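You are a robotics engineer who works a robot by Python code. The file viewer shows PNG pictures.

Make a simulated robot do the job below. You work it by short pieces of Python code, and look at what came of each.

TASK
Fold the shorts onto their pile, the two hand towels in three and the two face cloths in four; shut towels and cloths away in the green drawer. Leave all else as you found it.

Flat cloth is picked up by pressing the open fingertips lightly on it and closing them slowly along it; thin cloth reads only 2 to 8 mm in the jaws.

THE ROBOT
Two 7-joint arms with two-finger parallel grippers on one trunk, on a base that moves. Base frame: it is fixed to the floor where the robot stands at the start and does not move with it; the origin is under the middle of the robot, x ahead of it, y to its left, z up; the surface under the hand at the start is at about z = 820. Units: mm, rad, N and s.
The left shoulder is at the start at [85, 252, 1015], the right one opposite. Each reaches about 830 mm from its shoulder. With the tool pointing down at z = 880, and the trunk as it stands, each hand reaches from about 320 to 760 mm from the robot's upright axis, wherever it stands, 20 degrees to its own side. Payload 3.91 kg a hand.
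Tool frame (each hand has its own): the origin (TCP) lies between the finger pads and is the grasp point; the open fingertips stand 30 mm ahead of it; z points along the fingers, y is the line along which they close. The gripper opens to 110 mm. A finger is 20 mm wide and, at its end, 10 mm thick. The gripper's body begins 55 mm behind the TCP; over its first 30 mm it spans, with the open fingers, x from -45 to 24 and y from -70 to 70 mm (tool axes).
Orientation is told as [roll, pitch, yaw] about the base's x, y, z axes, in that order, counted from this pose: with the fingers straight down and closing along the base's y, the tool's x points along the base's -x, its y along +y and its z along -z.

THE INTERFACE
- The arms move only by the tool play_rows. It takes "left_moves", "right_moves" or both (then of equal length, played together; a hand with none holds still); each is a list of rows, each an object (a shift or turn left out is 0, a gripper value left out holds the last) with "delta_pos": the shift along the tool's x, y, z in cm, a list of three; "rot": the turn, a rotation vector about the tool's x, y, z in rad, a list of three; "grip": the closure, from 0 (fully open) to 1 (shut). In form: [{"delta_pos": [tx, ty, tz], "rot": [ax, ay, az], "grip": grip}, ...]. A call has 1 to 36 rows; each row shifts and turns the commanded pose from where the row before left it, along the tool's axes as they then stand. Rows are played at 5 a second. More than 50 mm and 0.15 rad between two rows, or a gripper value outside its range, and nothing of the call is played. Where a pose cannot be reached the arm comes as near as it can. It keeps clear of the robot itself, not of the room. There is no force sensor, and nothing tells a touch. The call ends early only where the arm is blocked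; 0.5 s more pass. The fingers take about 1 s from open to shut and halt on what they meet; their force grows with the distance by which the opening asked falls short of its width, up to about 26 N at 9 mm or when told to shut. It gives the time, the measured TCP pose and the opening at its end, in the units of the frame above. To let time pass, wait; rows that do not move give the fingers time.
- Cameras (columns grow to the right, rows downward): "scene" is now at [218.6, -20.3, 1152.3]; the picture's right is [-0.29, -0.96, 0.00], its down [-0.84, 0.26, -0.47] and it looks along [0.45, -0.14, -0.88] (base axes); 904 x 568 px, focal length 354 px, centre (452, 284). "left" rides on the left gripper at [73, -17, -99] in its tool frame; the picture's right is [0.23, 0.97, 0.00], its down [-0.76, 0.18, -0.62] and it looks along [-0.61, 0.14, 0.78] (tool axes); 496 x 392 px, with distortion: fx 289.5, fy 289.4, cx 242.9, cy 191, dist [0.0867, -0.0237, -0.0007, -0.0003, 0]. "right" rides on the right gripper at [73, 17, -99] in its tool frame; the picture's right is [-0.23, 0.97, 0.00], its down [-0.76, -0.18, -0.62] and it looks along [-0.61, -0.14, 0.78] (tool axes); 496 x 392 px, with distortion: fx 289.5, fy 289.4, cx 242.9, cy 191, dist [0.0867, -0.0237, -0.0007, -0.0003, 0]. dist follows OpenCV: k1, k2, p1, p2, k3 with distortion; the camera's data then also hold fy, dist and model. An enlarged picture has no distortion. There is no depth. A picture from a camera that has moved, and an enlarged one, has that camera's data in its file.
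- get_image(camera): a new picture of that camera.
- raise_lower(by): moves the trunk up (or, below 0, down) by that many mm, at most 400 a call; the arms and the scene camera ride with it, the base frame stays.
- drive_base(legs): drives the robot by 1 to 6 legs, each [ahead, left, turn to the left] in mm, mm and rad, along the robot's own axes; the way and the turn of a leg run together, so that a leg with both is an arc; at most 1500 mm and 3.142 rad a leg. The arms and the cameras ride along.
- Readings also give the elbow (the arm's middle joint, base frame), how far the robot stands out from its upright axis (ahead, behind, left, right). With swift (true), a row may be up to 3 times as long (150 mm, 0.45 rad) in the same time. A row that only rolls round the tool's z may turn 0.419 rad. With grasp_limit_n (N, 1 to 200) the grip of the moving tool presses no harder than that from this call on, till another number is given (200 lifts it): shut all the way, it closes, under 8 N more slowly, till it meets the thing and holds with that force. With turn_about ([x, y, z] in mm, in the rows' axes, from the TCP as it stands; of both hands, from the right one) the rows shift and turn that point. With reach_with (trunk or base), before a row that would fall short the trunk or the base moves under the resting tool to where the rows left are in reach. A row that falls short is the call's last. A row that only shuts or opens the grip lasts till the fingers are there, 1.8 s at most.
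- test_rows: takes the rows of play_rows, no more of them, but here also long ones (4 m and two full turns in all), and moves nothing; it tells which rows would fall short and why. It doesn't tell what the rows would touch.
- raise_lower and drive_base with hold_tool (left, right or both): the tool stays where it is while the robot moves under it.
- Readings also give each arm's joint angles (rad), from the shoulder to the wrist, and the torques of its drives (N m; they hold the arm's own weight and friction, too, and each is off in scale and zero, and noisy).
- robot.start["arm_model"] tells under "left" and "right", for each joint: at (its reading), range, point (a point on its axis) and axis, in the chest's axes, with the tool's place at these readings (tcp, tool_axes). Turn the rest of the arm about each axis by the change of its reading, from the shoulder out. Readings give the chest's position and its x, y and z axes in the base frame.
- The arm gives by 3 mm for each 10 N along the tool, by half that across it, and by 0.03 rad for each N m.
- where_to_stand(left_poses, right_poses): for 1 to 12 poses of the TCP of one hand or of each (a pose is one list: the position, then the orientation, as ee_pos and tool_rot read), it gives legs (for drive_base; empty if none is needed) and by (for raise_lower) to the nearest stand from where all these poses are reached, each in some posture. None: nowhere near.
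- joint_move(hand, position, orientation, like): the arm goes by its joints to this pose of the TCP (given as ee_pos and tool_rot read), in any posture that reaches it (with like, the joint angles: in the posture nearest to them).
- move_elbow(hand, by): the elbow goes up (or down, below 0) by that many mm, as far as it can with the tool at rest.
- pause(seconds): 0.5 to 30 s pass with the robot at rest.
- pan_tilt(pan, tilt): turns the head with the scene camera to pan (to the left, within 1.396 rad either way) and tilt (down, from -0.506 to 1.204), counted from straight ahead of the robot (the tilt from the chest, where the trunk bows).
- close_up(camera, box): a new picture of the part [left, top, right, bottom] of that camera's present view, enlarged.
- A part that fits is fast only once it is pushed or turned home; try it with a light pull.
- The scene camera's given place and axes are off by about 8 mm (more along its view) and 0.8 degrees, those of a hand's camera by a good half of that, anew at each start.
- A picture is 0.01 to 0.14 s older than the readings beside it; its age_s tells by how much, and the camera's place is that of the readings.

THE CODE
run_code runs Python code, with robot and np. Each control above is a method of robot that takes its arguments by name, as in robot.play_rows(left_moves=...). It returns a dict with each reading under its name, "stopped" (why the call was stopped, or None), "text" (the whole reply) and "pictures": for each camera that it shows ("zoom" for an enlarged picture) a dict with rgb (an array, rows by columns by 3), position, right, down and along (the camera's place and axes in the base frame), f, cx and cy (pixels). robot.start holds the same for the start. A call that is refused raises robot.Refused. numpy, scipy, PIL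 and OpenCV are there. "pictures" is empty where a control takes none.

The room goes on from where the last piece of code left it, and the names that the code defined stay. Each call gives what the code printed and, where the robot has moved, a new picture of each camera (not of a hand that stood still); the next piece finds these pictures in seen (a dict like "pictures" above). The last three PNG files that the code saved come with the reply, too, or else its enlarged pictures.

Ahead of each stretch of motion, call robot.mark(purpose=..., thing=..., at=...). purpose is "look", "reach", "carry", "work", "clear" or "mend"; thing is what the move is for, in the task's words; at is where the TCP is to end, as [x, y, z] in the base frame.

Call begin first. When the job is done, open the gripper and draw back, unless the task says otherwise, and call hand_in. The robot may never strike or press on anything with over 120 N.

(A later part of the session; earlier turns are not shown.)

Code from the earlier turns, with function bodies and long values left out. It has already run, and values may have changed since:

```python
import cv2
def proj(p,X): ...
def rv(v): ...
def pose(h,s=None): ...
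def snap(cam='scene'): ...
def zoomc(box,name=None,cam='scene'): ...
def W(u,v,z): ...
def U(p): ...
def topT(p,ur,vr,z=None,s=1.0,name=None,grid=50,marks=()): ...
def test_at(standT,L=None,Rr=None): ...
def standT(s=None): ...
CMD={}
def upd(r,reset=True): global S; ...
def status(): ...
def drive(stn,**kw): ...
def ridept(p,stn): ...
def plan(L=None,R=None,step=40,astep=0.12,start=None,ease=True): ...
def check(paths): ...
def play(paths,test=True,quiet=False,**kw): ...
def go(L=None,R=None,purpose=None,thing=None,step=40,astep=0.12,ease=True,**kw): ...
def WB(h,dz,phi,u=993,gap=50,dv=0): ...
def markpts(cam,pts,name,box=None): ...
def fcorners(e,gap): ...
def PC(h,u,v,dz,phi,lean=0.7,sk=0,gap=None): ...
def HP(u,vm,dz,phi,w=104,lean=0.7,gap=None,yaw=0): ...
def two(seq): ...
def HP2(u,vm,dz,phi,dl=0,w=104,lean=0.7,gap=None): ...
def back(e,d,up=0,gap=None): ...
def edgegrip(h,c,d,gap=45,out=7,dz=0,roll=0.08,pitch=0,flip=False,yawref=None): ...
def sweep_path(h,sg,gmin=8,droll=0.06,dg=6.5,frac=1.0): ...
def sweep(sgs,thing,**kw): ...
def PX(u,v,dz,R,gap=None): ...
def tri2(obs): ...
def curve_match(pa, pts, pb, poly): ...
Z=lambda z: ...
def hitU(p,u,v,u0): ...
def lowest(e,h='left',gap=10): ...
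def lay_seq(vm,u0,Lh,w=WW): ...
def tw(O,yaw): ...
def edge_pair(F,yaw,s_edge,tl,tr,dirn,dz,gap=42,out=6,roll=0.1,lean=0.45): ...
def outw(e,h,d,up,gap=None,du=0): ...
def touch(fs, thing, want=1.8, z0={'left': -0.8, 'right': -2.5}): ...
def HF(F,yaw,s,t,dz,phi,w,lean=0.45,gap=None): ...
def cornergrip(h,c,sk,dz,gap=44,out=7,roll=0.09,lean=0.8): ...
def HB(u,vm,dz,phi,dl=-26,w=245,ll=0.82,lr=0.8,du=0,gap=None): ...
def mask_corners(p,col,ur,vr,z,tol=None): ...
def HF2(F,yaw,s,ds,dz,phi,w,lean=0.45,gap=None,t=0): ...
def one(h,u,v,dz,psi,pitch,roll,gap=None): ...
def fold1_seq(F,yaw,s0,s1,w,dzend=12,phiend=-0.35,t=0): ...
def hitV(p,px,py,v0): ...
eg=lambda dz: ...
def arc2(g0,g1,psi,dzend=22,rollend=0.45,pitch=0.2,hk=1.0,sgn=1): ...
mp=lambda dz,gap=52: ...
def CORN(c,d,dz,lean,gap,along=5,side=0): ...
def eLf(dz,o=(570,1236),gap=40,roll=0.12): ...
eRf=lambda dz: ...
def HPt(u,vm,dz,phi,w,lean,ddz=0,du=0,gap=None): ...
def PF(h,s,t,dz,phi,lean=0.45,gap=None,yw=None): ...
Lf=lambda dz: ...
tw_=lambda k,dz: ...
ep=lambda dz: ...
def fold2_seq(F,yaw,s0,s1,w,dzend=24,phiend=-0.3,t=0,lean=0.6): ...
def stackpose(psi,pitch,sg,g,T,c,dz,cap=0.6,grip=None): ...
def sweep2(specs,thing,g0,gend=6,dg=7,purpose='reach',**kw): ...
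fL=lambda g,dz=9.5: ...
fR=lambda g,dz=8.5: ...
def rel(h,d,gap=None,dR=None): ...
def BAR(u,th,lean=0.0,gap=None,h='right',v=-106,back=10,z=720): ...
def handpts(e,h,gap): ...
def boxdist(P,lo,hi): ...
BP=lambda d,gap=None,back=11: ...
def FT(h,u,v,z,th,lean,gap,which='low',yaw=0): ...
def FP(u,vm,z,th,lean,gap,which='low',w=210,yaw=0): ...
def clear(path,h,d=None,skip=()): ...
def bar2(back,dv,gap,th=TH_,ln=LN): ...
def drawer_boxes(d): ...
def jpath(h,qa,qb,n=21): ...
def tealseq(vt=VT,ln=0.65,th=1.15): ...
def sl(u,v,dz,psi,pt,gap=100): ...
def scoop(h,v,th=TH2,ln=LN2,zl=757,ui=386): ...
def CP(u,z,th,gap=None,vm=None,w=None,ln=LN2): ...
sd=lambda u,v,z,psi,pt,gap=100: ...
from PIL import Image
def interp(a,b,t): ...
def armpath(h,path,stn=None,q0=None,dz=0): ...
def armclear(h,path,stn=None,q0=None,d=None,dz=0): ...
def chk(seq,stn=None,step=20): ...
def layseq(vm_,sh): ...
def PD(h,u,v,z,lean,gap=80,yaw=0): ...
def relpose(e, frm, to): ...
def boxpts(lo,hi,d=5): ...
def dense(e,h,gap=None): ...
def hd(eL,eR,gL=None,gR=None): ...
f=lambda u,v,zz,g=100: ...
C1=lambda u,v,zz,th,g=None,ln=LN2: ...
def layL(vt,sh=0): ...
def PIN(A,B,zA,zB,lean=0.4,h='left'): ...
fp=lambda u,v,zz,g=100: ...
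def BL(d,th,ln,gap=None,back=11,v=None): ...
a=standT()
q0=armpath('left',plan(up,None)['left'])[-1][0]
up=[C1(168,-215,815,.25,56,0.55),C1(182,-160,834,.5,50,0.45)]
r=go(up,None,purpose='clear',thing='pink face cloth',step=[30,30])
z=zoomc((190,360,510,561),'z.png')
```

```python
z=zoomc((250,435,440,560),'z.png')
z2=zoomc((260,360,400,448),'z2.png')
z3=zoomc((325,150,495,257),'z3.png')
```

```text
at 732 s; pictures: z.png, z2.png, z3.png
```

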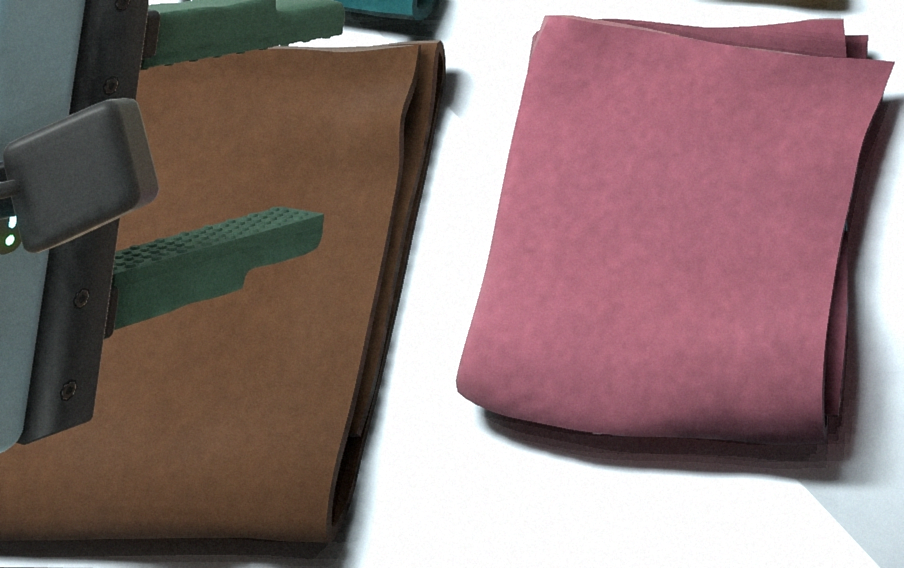

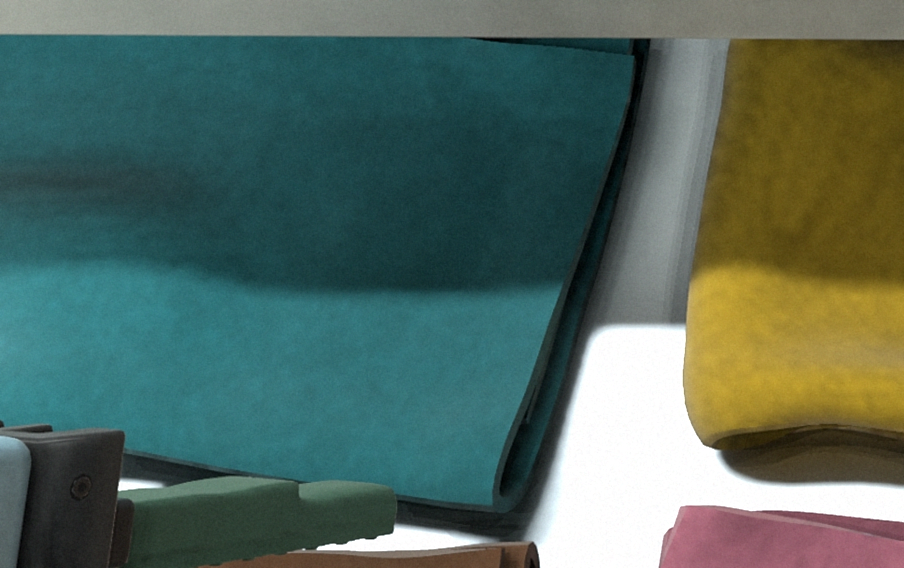

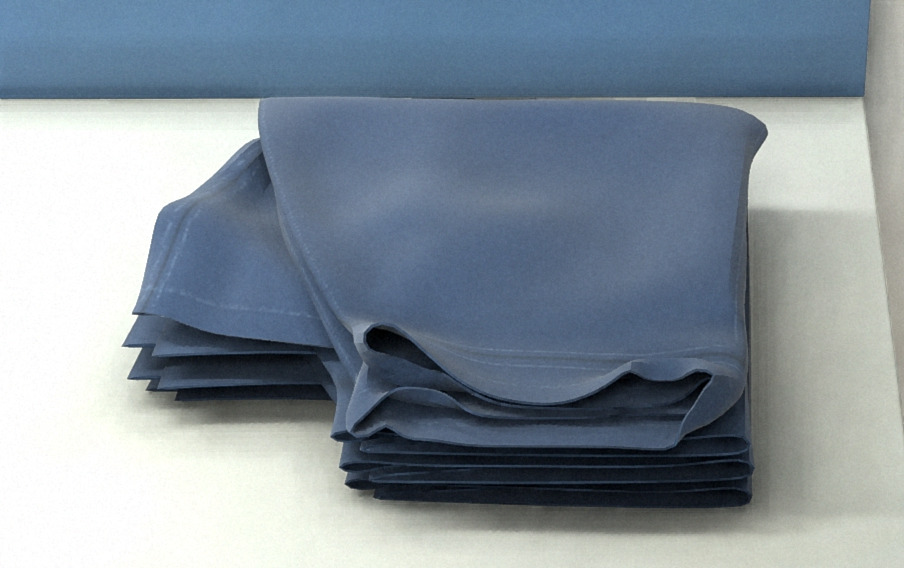

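```python
stn=(-340,-330,0)
robot.mark(purpose='reach',thing='green drawer',at=[float(x) for x in ridept(CMD['left'][0],stn)])
drive(stn)
p=snap('scene'); q=snap('left')
def overlay(pic,pts,name,scale=1):
    im=pic['rgb'].copy()
    for P_ in pts:
        x,y=proj(pic,W(*P_)); cv2.circle(im,(int(round(float(x))),int(round(float(y)))),2,(255,0,0),-1)
    Image.fromarray(im).resize((im.shape[1]*scale,im.shape[0]*scale)).save(name)
bar=[(2,vv,720.7) for vv in range(-200,-7,16)]
pc=proj(p,W(20,-150,730)); print(pc)
z=zoomc((max(0,pc[0]-150),min(567-188,pc[1]-94),max(0,pc[0]-150)+300,min(567-188,pc[1]-94)+188),None)
overlay(z,bar,'z.png'); q=zoomc((0,0,496,392),None,'left'); overlay(q,bar,'q.png',2)
```

```text
t 733.4 stand [-336.838 -323.1     -0.004] stopped None
left tip [   7.5 -118.3  834.7] gap 50.1 dev [0. 0. 0.] q [0.01, 0.393, 0.019, 2.431, -2.435, 1.44, -1.328] tq [2.95, 4.25, 2.23, 7.64, 0.05, -0.71, -0.09]
right tip [ 137.2 -410.   919.9] gap 42.0 dev [0. 0. 0.] q [1.862, 0.543, -1.721, 2.018, -2.039, 1.342, -1.792] tq [17.45, 0.16, 11.6, 1.29, -0.3, -0.28, 0.15]
(array(351.175), array(475.208))
at 733 s; pictures: scene, right, left, z.png, q.png
```

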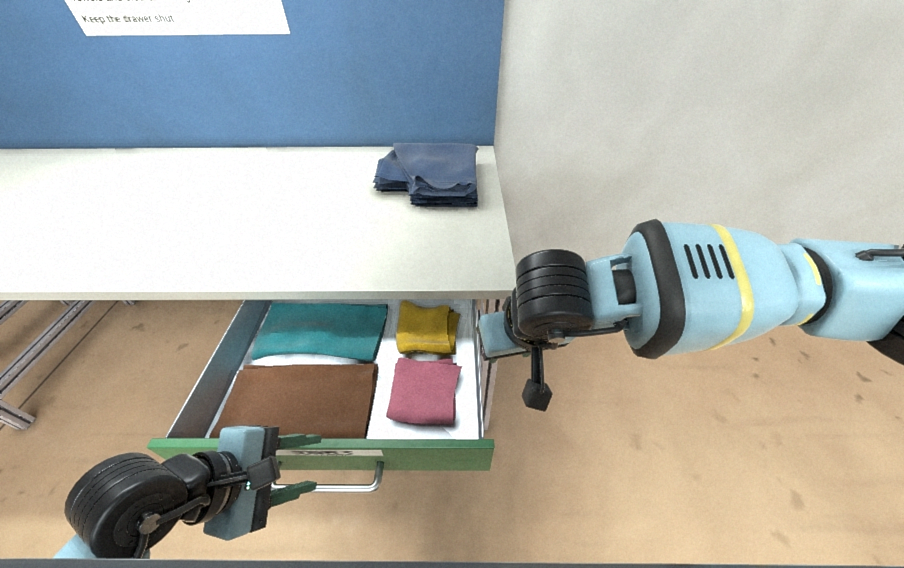

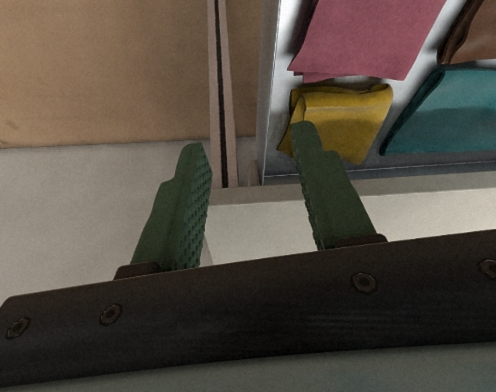

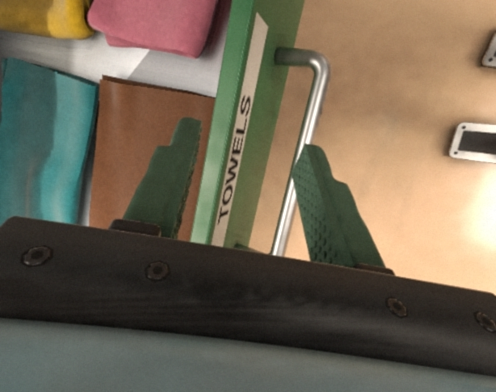

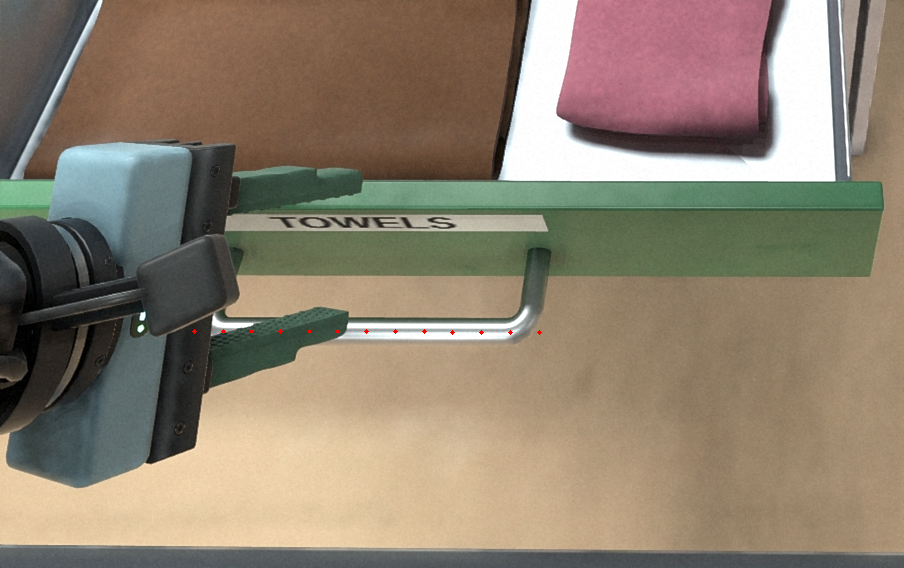

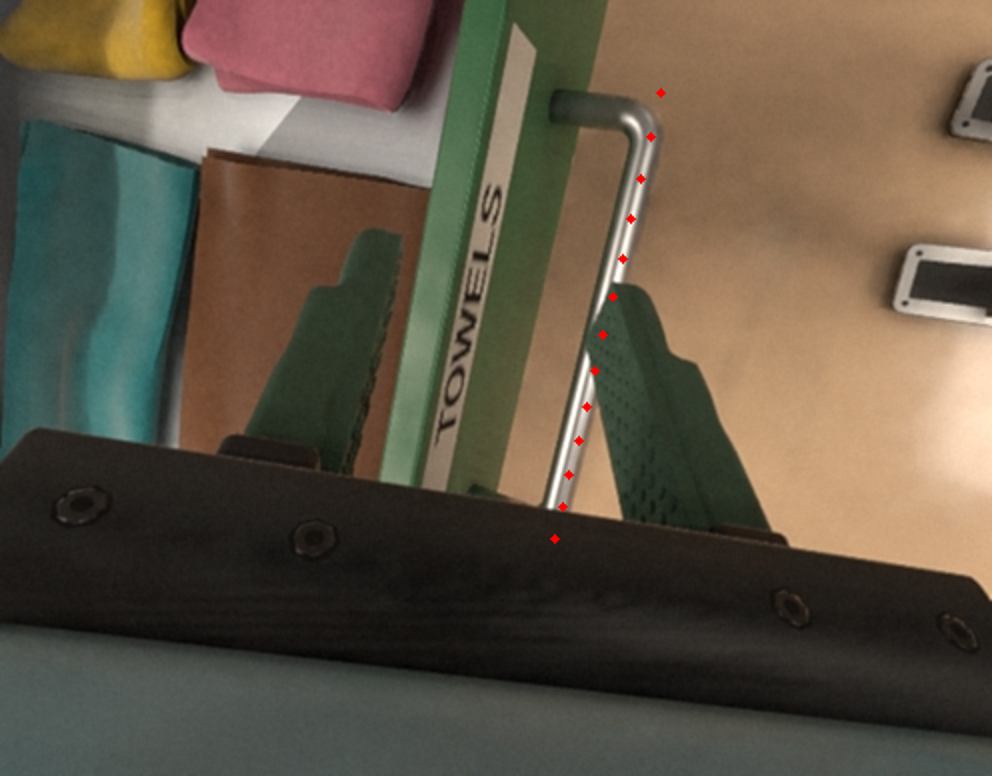

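```python
th_,ln_=0.8,0.42
BLv=lambda d,gap=None,back=11:BAR(333-d,th_,ln_,gap,h='left',v=-106+0.011*d,back=back,z=720.7)
ap=[BAR(3,0.66,ln_,48,h='left',v=-108,back=92,z=724),BLv(330,46,back=52),BLv(330,46)]
stp=[25,18,14]
pp=plan(ap,None,step=stp); print(check(pp),clear(pp['left'],'left'))
print(check(plan(ap+[BLv(165,14),BLv(-3,14),BLv(0,46,back=90)],None)), clear([BLv(-3,46)],'left',d=0))
assert clear(pp['left'],'left')['front']>4
r=go(ap,None,purpose='reach',thing='green drawer',step=stp)
zl=zoomc((130,40,390,250),'zl.png','left')
```

```text
every row is in reach {'front': 4, 'left': 194, 'right': 249, 'floor': 43, 'table': 332, 'bar': 11, 'legR': 67, 'legL': 39}
every row is in reach {'front': 1, 'left': 197, 'right': 245, 'floor': 41, 'table': 13, 'bar': 17, 'legR': 63, 'legL': 38}
Traceback (most recent call last):
  File "code314", line 7, in <module>
    assert clear(pp['left'],'left')['front']>4
           ^^^^^^^^^^^^^^^^^^^^^^^^^^^^^^^^^^^
AssertionError
at 733 s; pictures: scene
```

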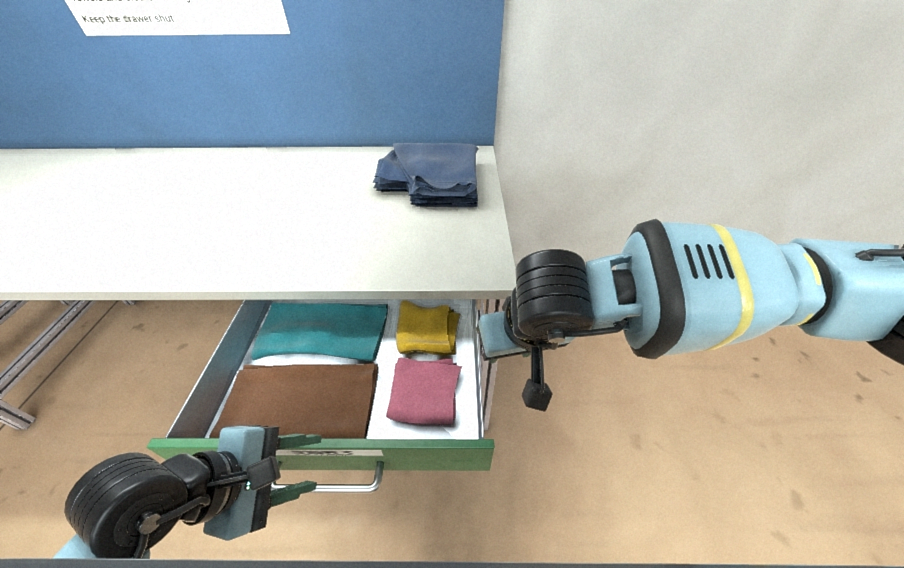

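```python
th_=0.86
BLv=lambda d,gap=None,back=13:BAR(333-d,th_,ln_,gap,h='left',v=-106+0.011*d,back=back,z=720.7)
ap=[BAR(3,0.7,ln_,38,h='left',v=-108,back=92,z=724),BLv(330,34,back=52),BLv(330,34)]
pp=plan(ap,None,step=stp); print(check(pp),clear(pp['left'],'left'))
print(check(plan(ap+[BLv(165,14),BLv(-3,14),BLv(0,34,back=90)],None)), clear([BLv(0,34)],'left',d=-1))
assert clear(pp['left'],'left')['front']>7
r=go(ap,None,purpose='reach',thing='green drawer',step=stp)
zl=zoomc((130,40,390,250),'zl.png','left')
```

```text
every row is in reach {'front': 10, 'left': 196, 'right': 251, 'floor': 46, 'table': 338, 'bar': 5, 'legR': 68, 'legL': 40}
every row is in reach {'front': 11, 'left': 200, 'right': 247, 'floor': 47, 'table': 22, 'bar': 12, 'legR': 64, 'legL': 42}
t 735.9 stand [-337.237 -323.077   -0.004] stopped None
left tip [  15.3 -109.5  710.6] gap 34.2 dev [ 0.6 -0.2  0.1] q [-0.218, 0.291, -0.037, 2.03, -2.386, 0.604, -1.904] tq [-0.24, 2.36, 1.93, 8.48, 0.14, -0.72, 0.01]
right tip [ 137.4 -410.1  919.5] gap 42.0 dev [ 0.2 -0.1 -0.4] q [1.859, 0.543, -1.723, 2.016, -2.04, 1.34, -1.792] tq [18.16, -0.04, 11.56, 1.07, -0.26, -0.25, 0.23]
at 736 s; pictures: scene, left, zl.png
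```

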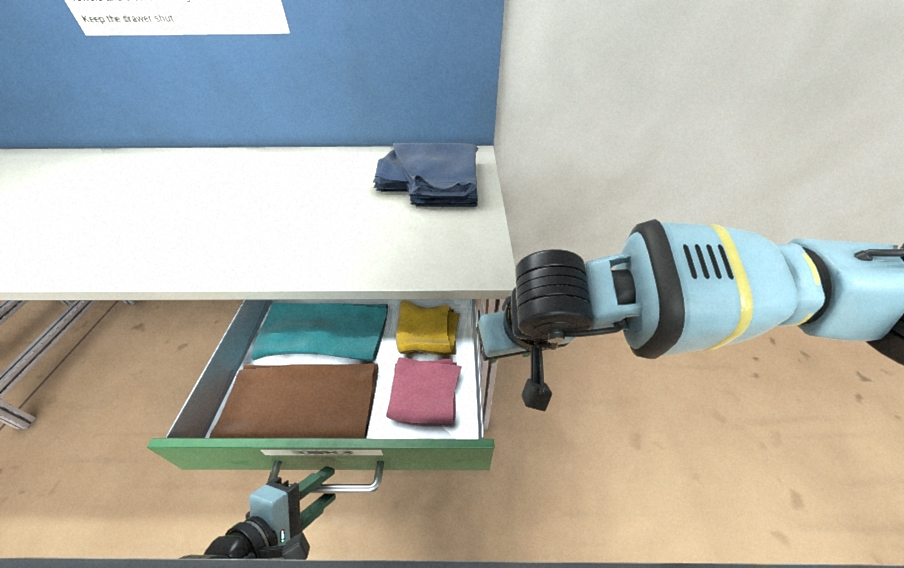

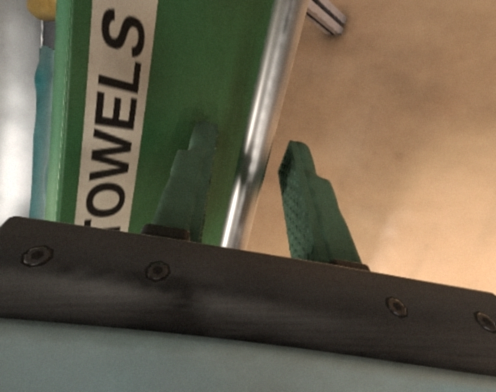

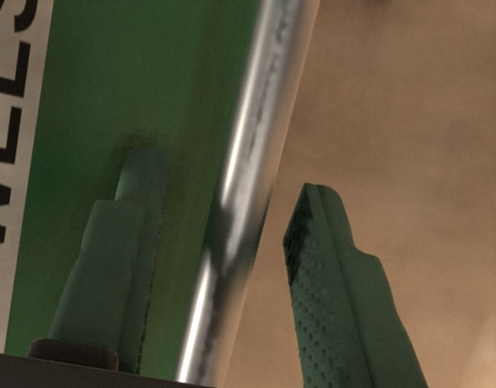

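```python
cl=lambda d:(BLv(d)[0],BLv(d)[1],1.0)
robot.mark(purpose='reach',thing='green drawer',at=[float(x) for x in cl(330)[0]])
r=play({'left':[cl(330)]},test=False)
Lw=[cl(318),cl(280),cl(170),cl(60),cl(15)]
r=go(Lw,None,purpose='work',thing='green drawer',step=[6,14,22,20,12])
z=zoomc((200,240,520,440),'z.png')
```

```text
t 736.7 stand [-337.231 -322.977   -0.004] stopped None
left tip [  15.3 -109.4  710.7] gap 13.8 dev [ 0.6 -0.1  0.2] q [-0.218, 0.29, -0.037, 2.03, -2.388, 0.606, -1.904] tq [0.54, 3.11, 1.15, 7.65, 0.17, -0.71, -0.01]
right tip [ 137.4 -410.2  919.5] gap 42.0 dev [ 0.2 -0.2 -0.4] q [1.859, 0.543, -1.723, 2.016, -2.04, 1.34, -1.792] tq [17.52, 0.16, 12.02, 1.3, -0.18, -0.27, 0.25]
t 741.1 stand [-337.231 -322.977   -0.004] stopped None
left tip [ 329.5 -108.7  711.6] gap 13.8 dev [-0.2  4.2  1. ] q [0.787, 0.201, -0.178, 1.025, -2.238, 0.668, -2.065] tq [13.92, -2.28, -0.9, 8.2, 0.51, -0.11, 0.08]
right tip [ 137.  -409.6  919.7] gap 42.0 dev [-0.3  0.3 -0.2] q [1.862, 0.543, -1.721, 2.018, -2.039, 1.342, -1.792] tq [17.96, 0.29, 12.16, 1.24, -0.24, -0.23, 0.21]
at 741 s; pictures: scene, left, z.png
```

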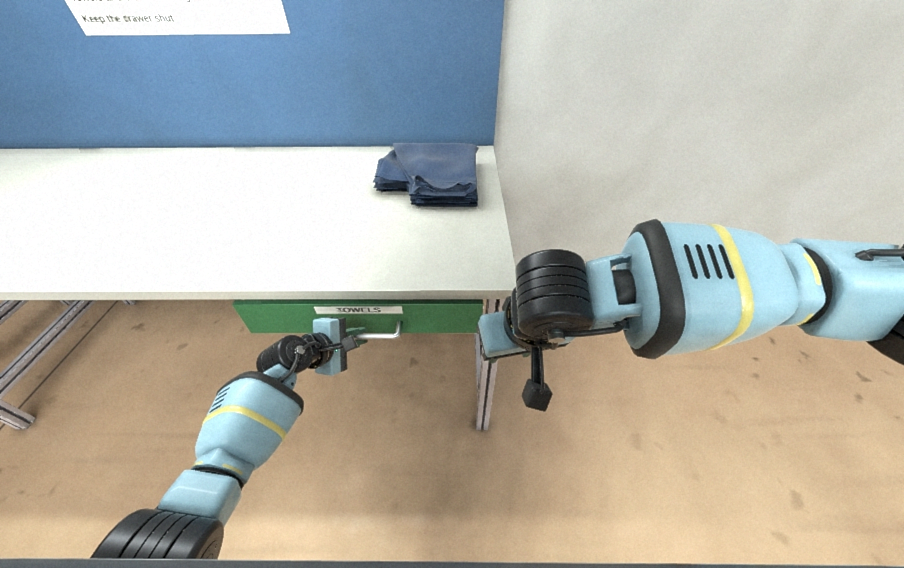

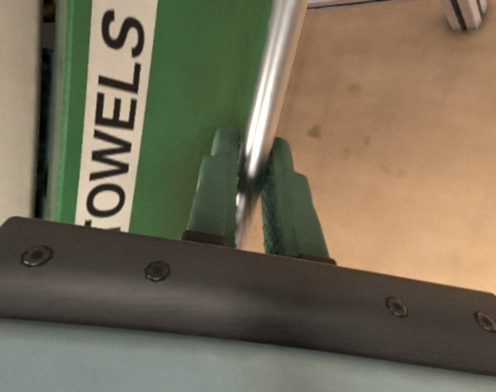

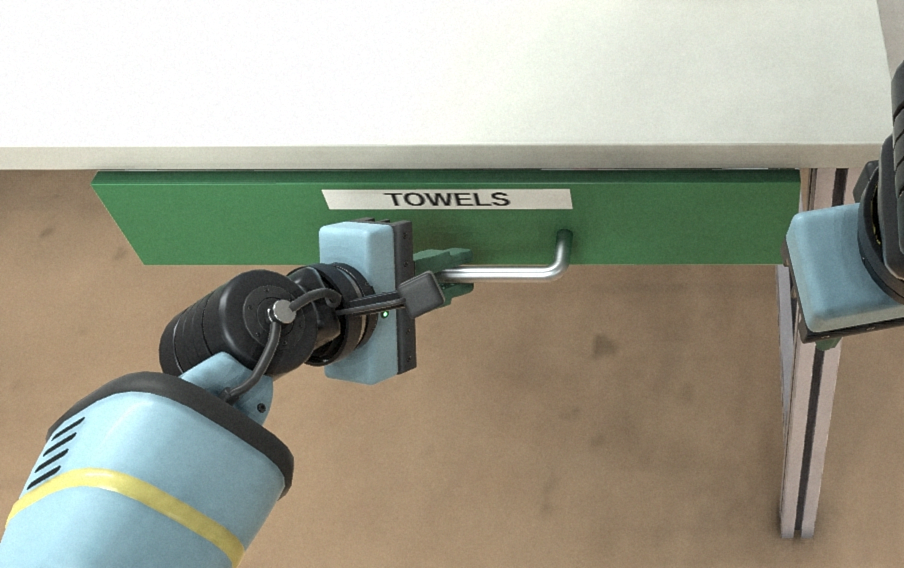

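```python
def cv(d,gap=None,back=13):
    e=BAR(333-d,th_,ln_,gap,h='left',v=-101.8,back=back,z=721.3); return (e[0],e[1],1.0 if gap is None else e[2])
r=go([cv(6),cv(-3)],None,purpose='work',thing='green drawer',step=[4,3])
z=zoomc((200,240,520,440),'z.png')
```

```text
t 742.7 stand [-338.852 -321.579   -0.011] stopped None
left tip [ 343.8 -108.8  711.5] gap 13.8 dev [-3.9 -0.   0.4] q [0.852, 0.19, -0.188, 0.922, -2.197, 0.651, -2.117] tq [17.63, 2.95, 1.2, 7.36, -0.22, -1.55, -0.3]
right tip [ 136.1 -409.8  920.2] gap 42.0 dev [-1.2  0.2  0.3] q [1.862, 0.543, -1.721, 2.018, -2.039, 1.342, -1.792] tq [18.03, 0.17, 11.92, 0.9, -0.29, -0.26, 0.14]
at 743 s; pictures: scene, left, z.png
```

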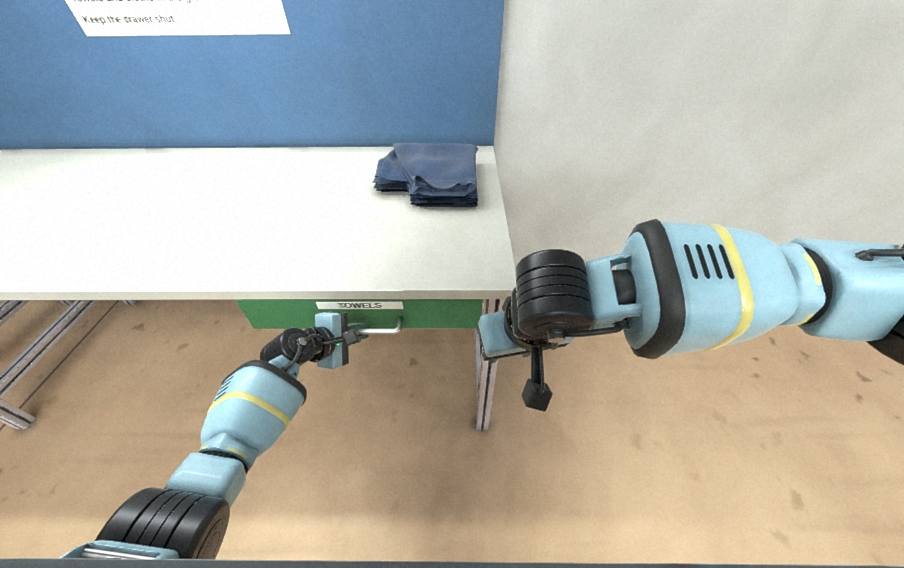

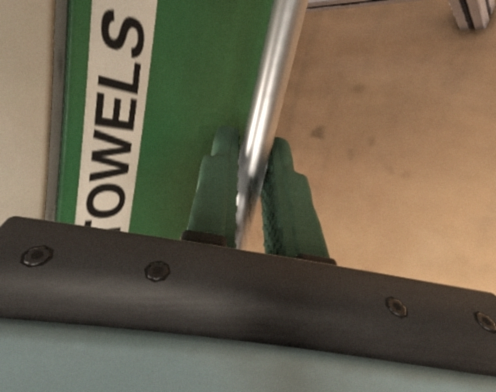

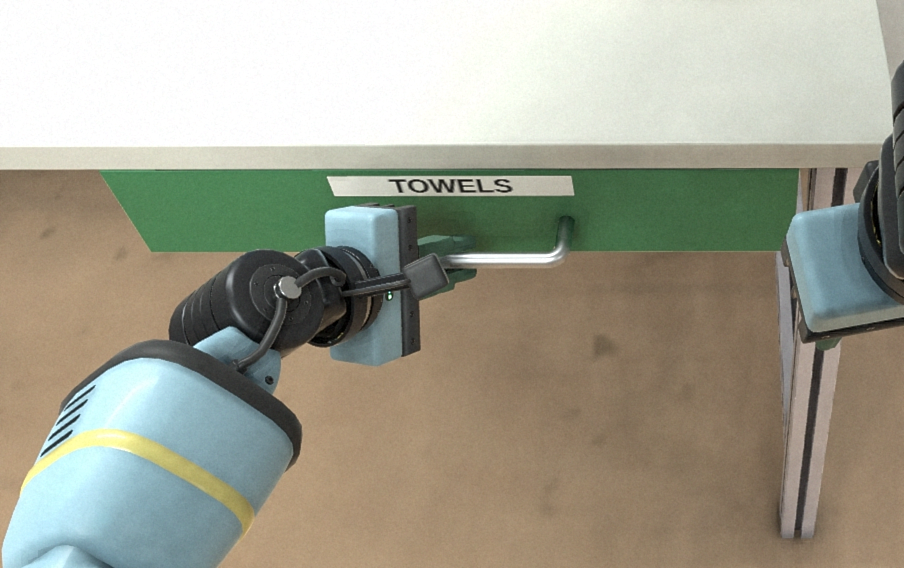

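```python
e1=cv(0.8,34); e2=cv(0.8,36,back=60)
e3=BAR(235,0.7,ln_,70,h='left',v=-90,back=60,z=770); e4=C1(90,-95,835,0.5,100,0.42)
Lw=[e1,e1,e2,e3,e4]; stp=[4,4,14,32,40]
pp=plan(Lw,None,step=stp); print(check(pp),clear(pp['left'][3:],'left',d=0))
r=go(Lw,None,purpose='clear',thing='green drawer',step=stp)
p=snap('scene'); z=zoomc((200,240,520,440),None)
overlay(z,[(332,vv,720.7) for vv in range(-200,-7,16)],'z.png')
z3=zoomc((350,130,510,230),'z3.png')
```

```text
every row is in reach {'front': 20, 'left': 195, 'right': 260, 'floor': 60, 'table': 33, 'bar': 5, 'legR': 76, 'legL': 53}
t 746.4 stand [-338.646 -321.491   -0.011] stopped None
left tip [ 91.  -94.6 834.4] gap 100.2 dev [ 1.   0.3 -0.5] q [0.276, 0.424, -0.017, 2.203, -2.398, 1.471, -1.323] tq [7.15, 5.4, 2.82, 6.74, 0.13, -0.69, -0.08]
right tip [ 137.3 -410.2  919.8] gap 42.0 dev [ 0.1 -0.2 -0.1] q [1.864, 0.545, -1.721, 2.018, -2.039, 1.342, -1.791] tq [18.01, 0.47, 12.3, 1.8, -0.23, -0.29, 0.16]
at 746 s; pictures: scene, left, z.png, z3.png
```

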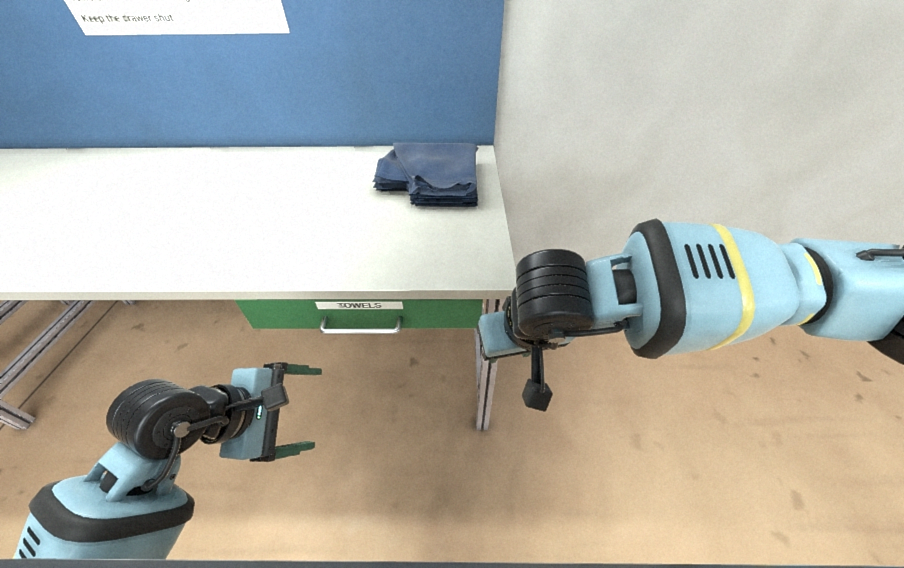

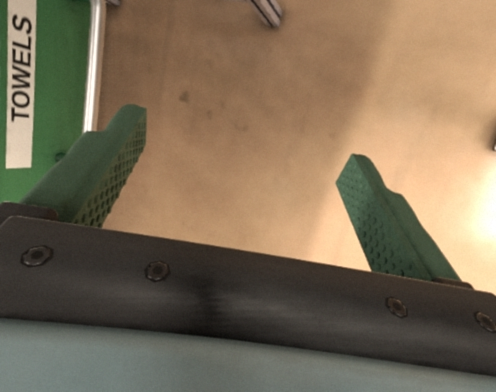

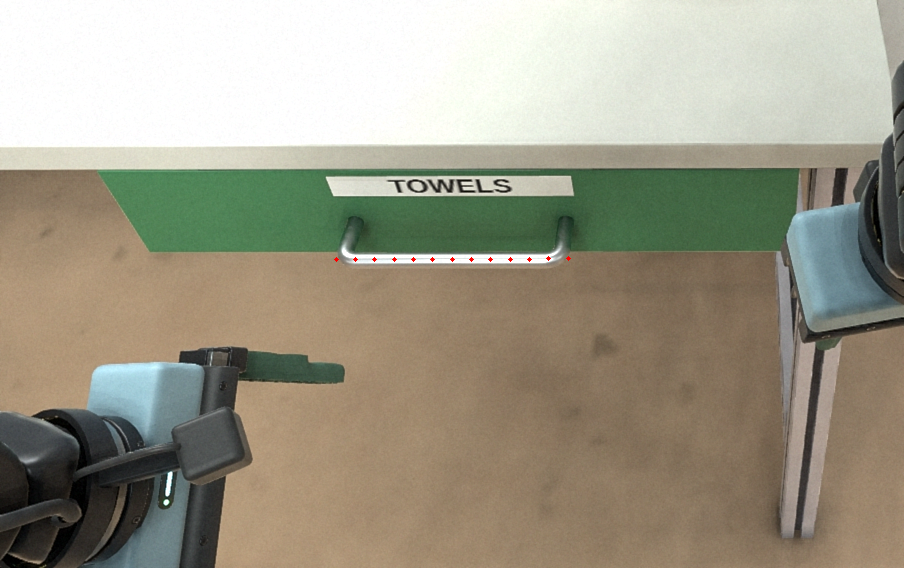

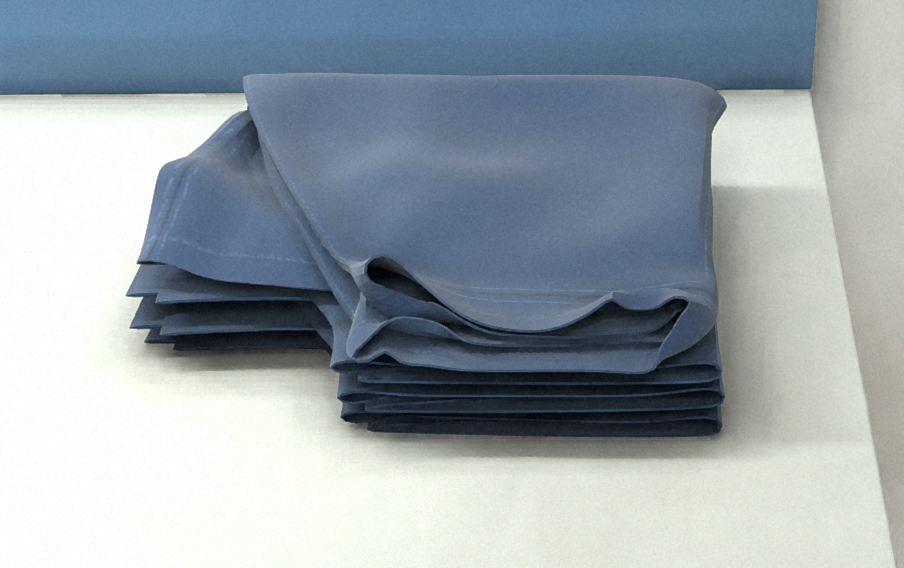

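```python
robot.mark(purpose='clear',thing='green drawer',at=[float(x) for x in CMD['right'][0]])
r=robot.play_rows(right_moves=[{'grip':0.0}]); upd(r); status()
```

```text
t 747.4 stand [-338.646 -321.491   -0.011] stopped None
left tip [ 91.  -94.6 834.4] gap 100.2 dev [0. 0. 0.] q [0.276, 0.424, -0.017, 2.203, -2.398, 1.471, -1.323] tq [6.81, 5.01, 3.0, 7.3, 0.06, -0.7, -0.06]
right tip [ 137.4 -410.3  919.8] gap 110.1 dev [0. 0. 0.] q [1.864, 0.545, -1.721, 2.018, -2.039, 1.342, -1.792] tq [18.33, 0.13, 11.34, 1.31, -0.19, -0.28, 0.21]
at 747 s; pictures: scene, right
```

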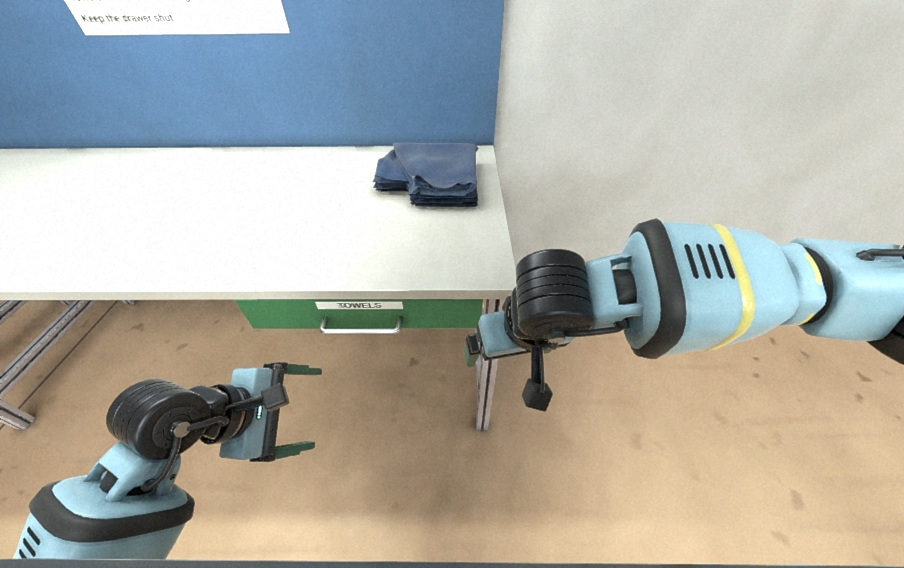

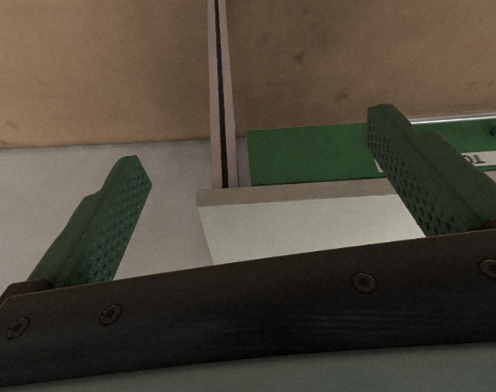

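Request:
hand_in()

```text
Handed in.
```

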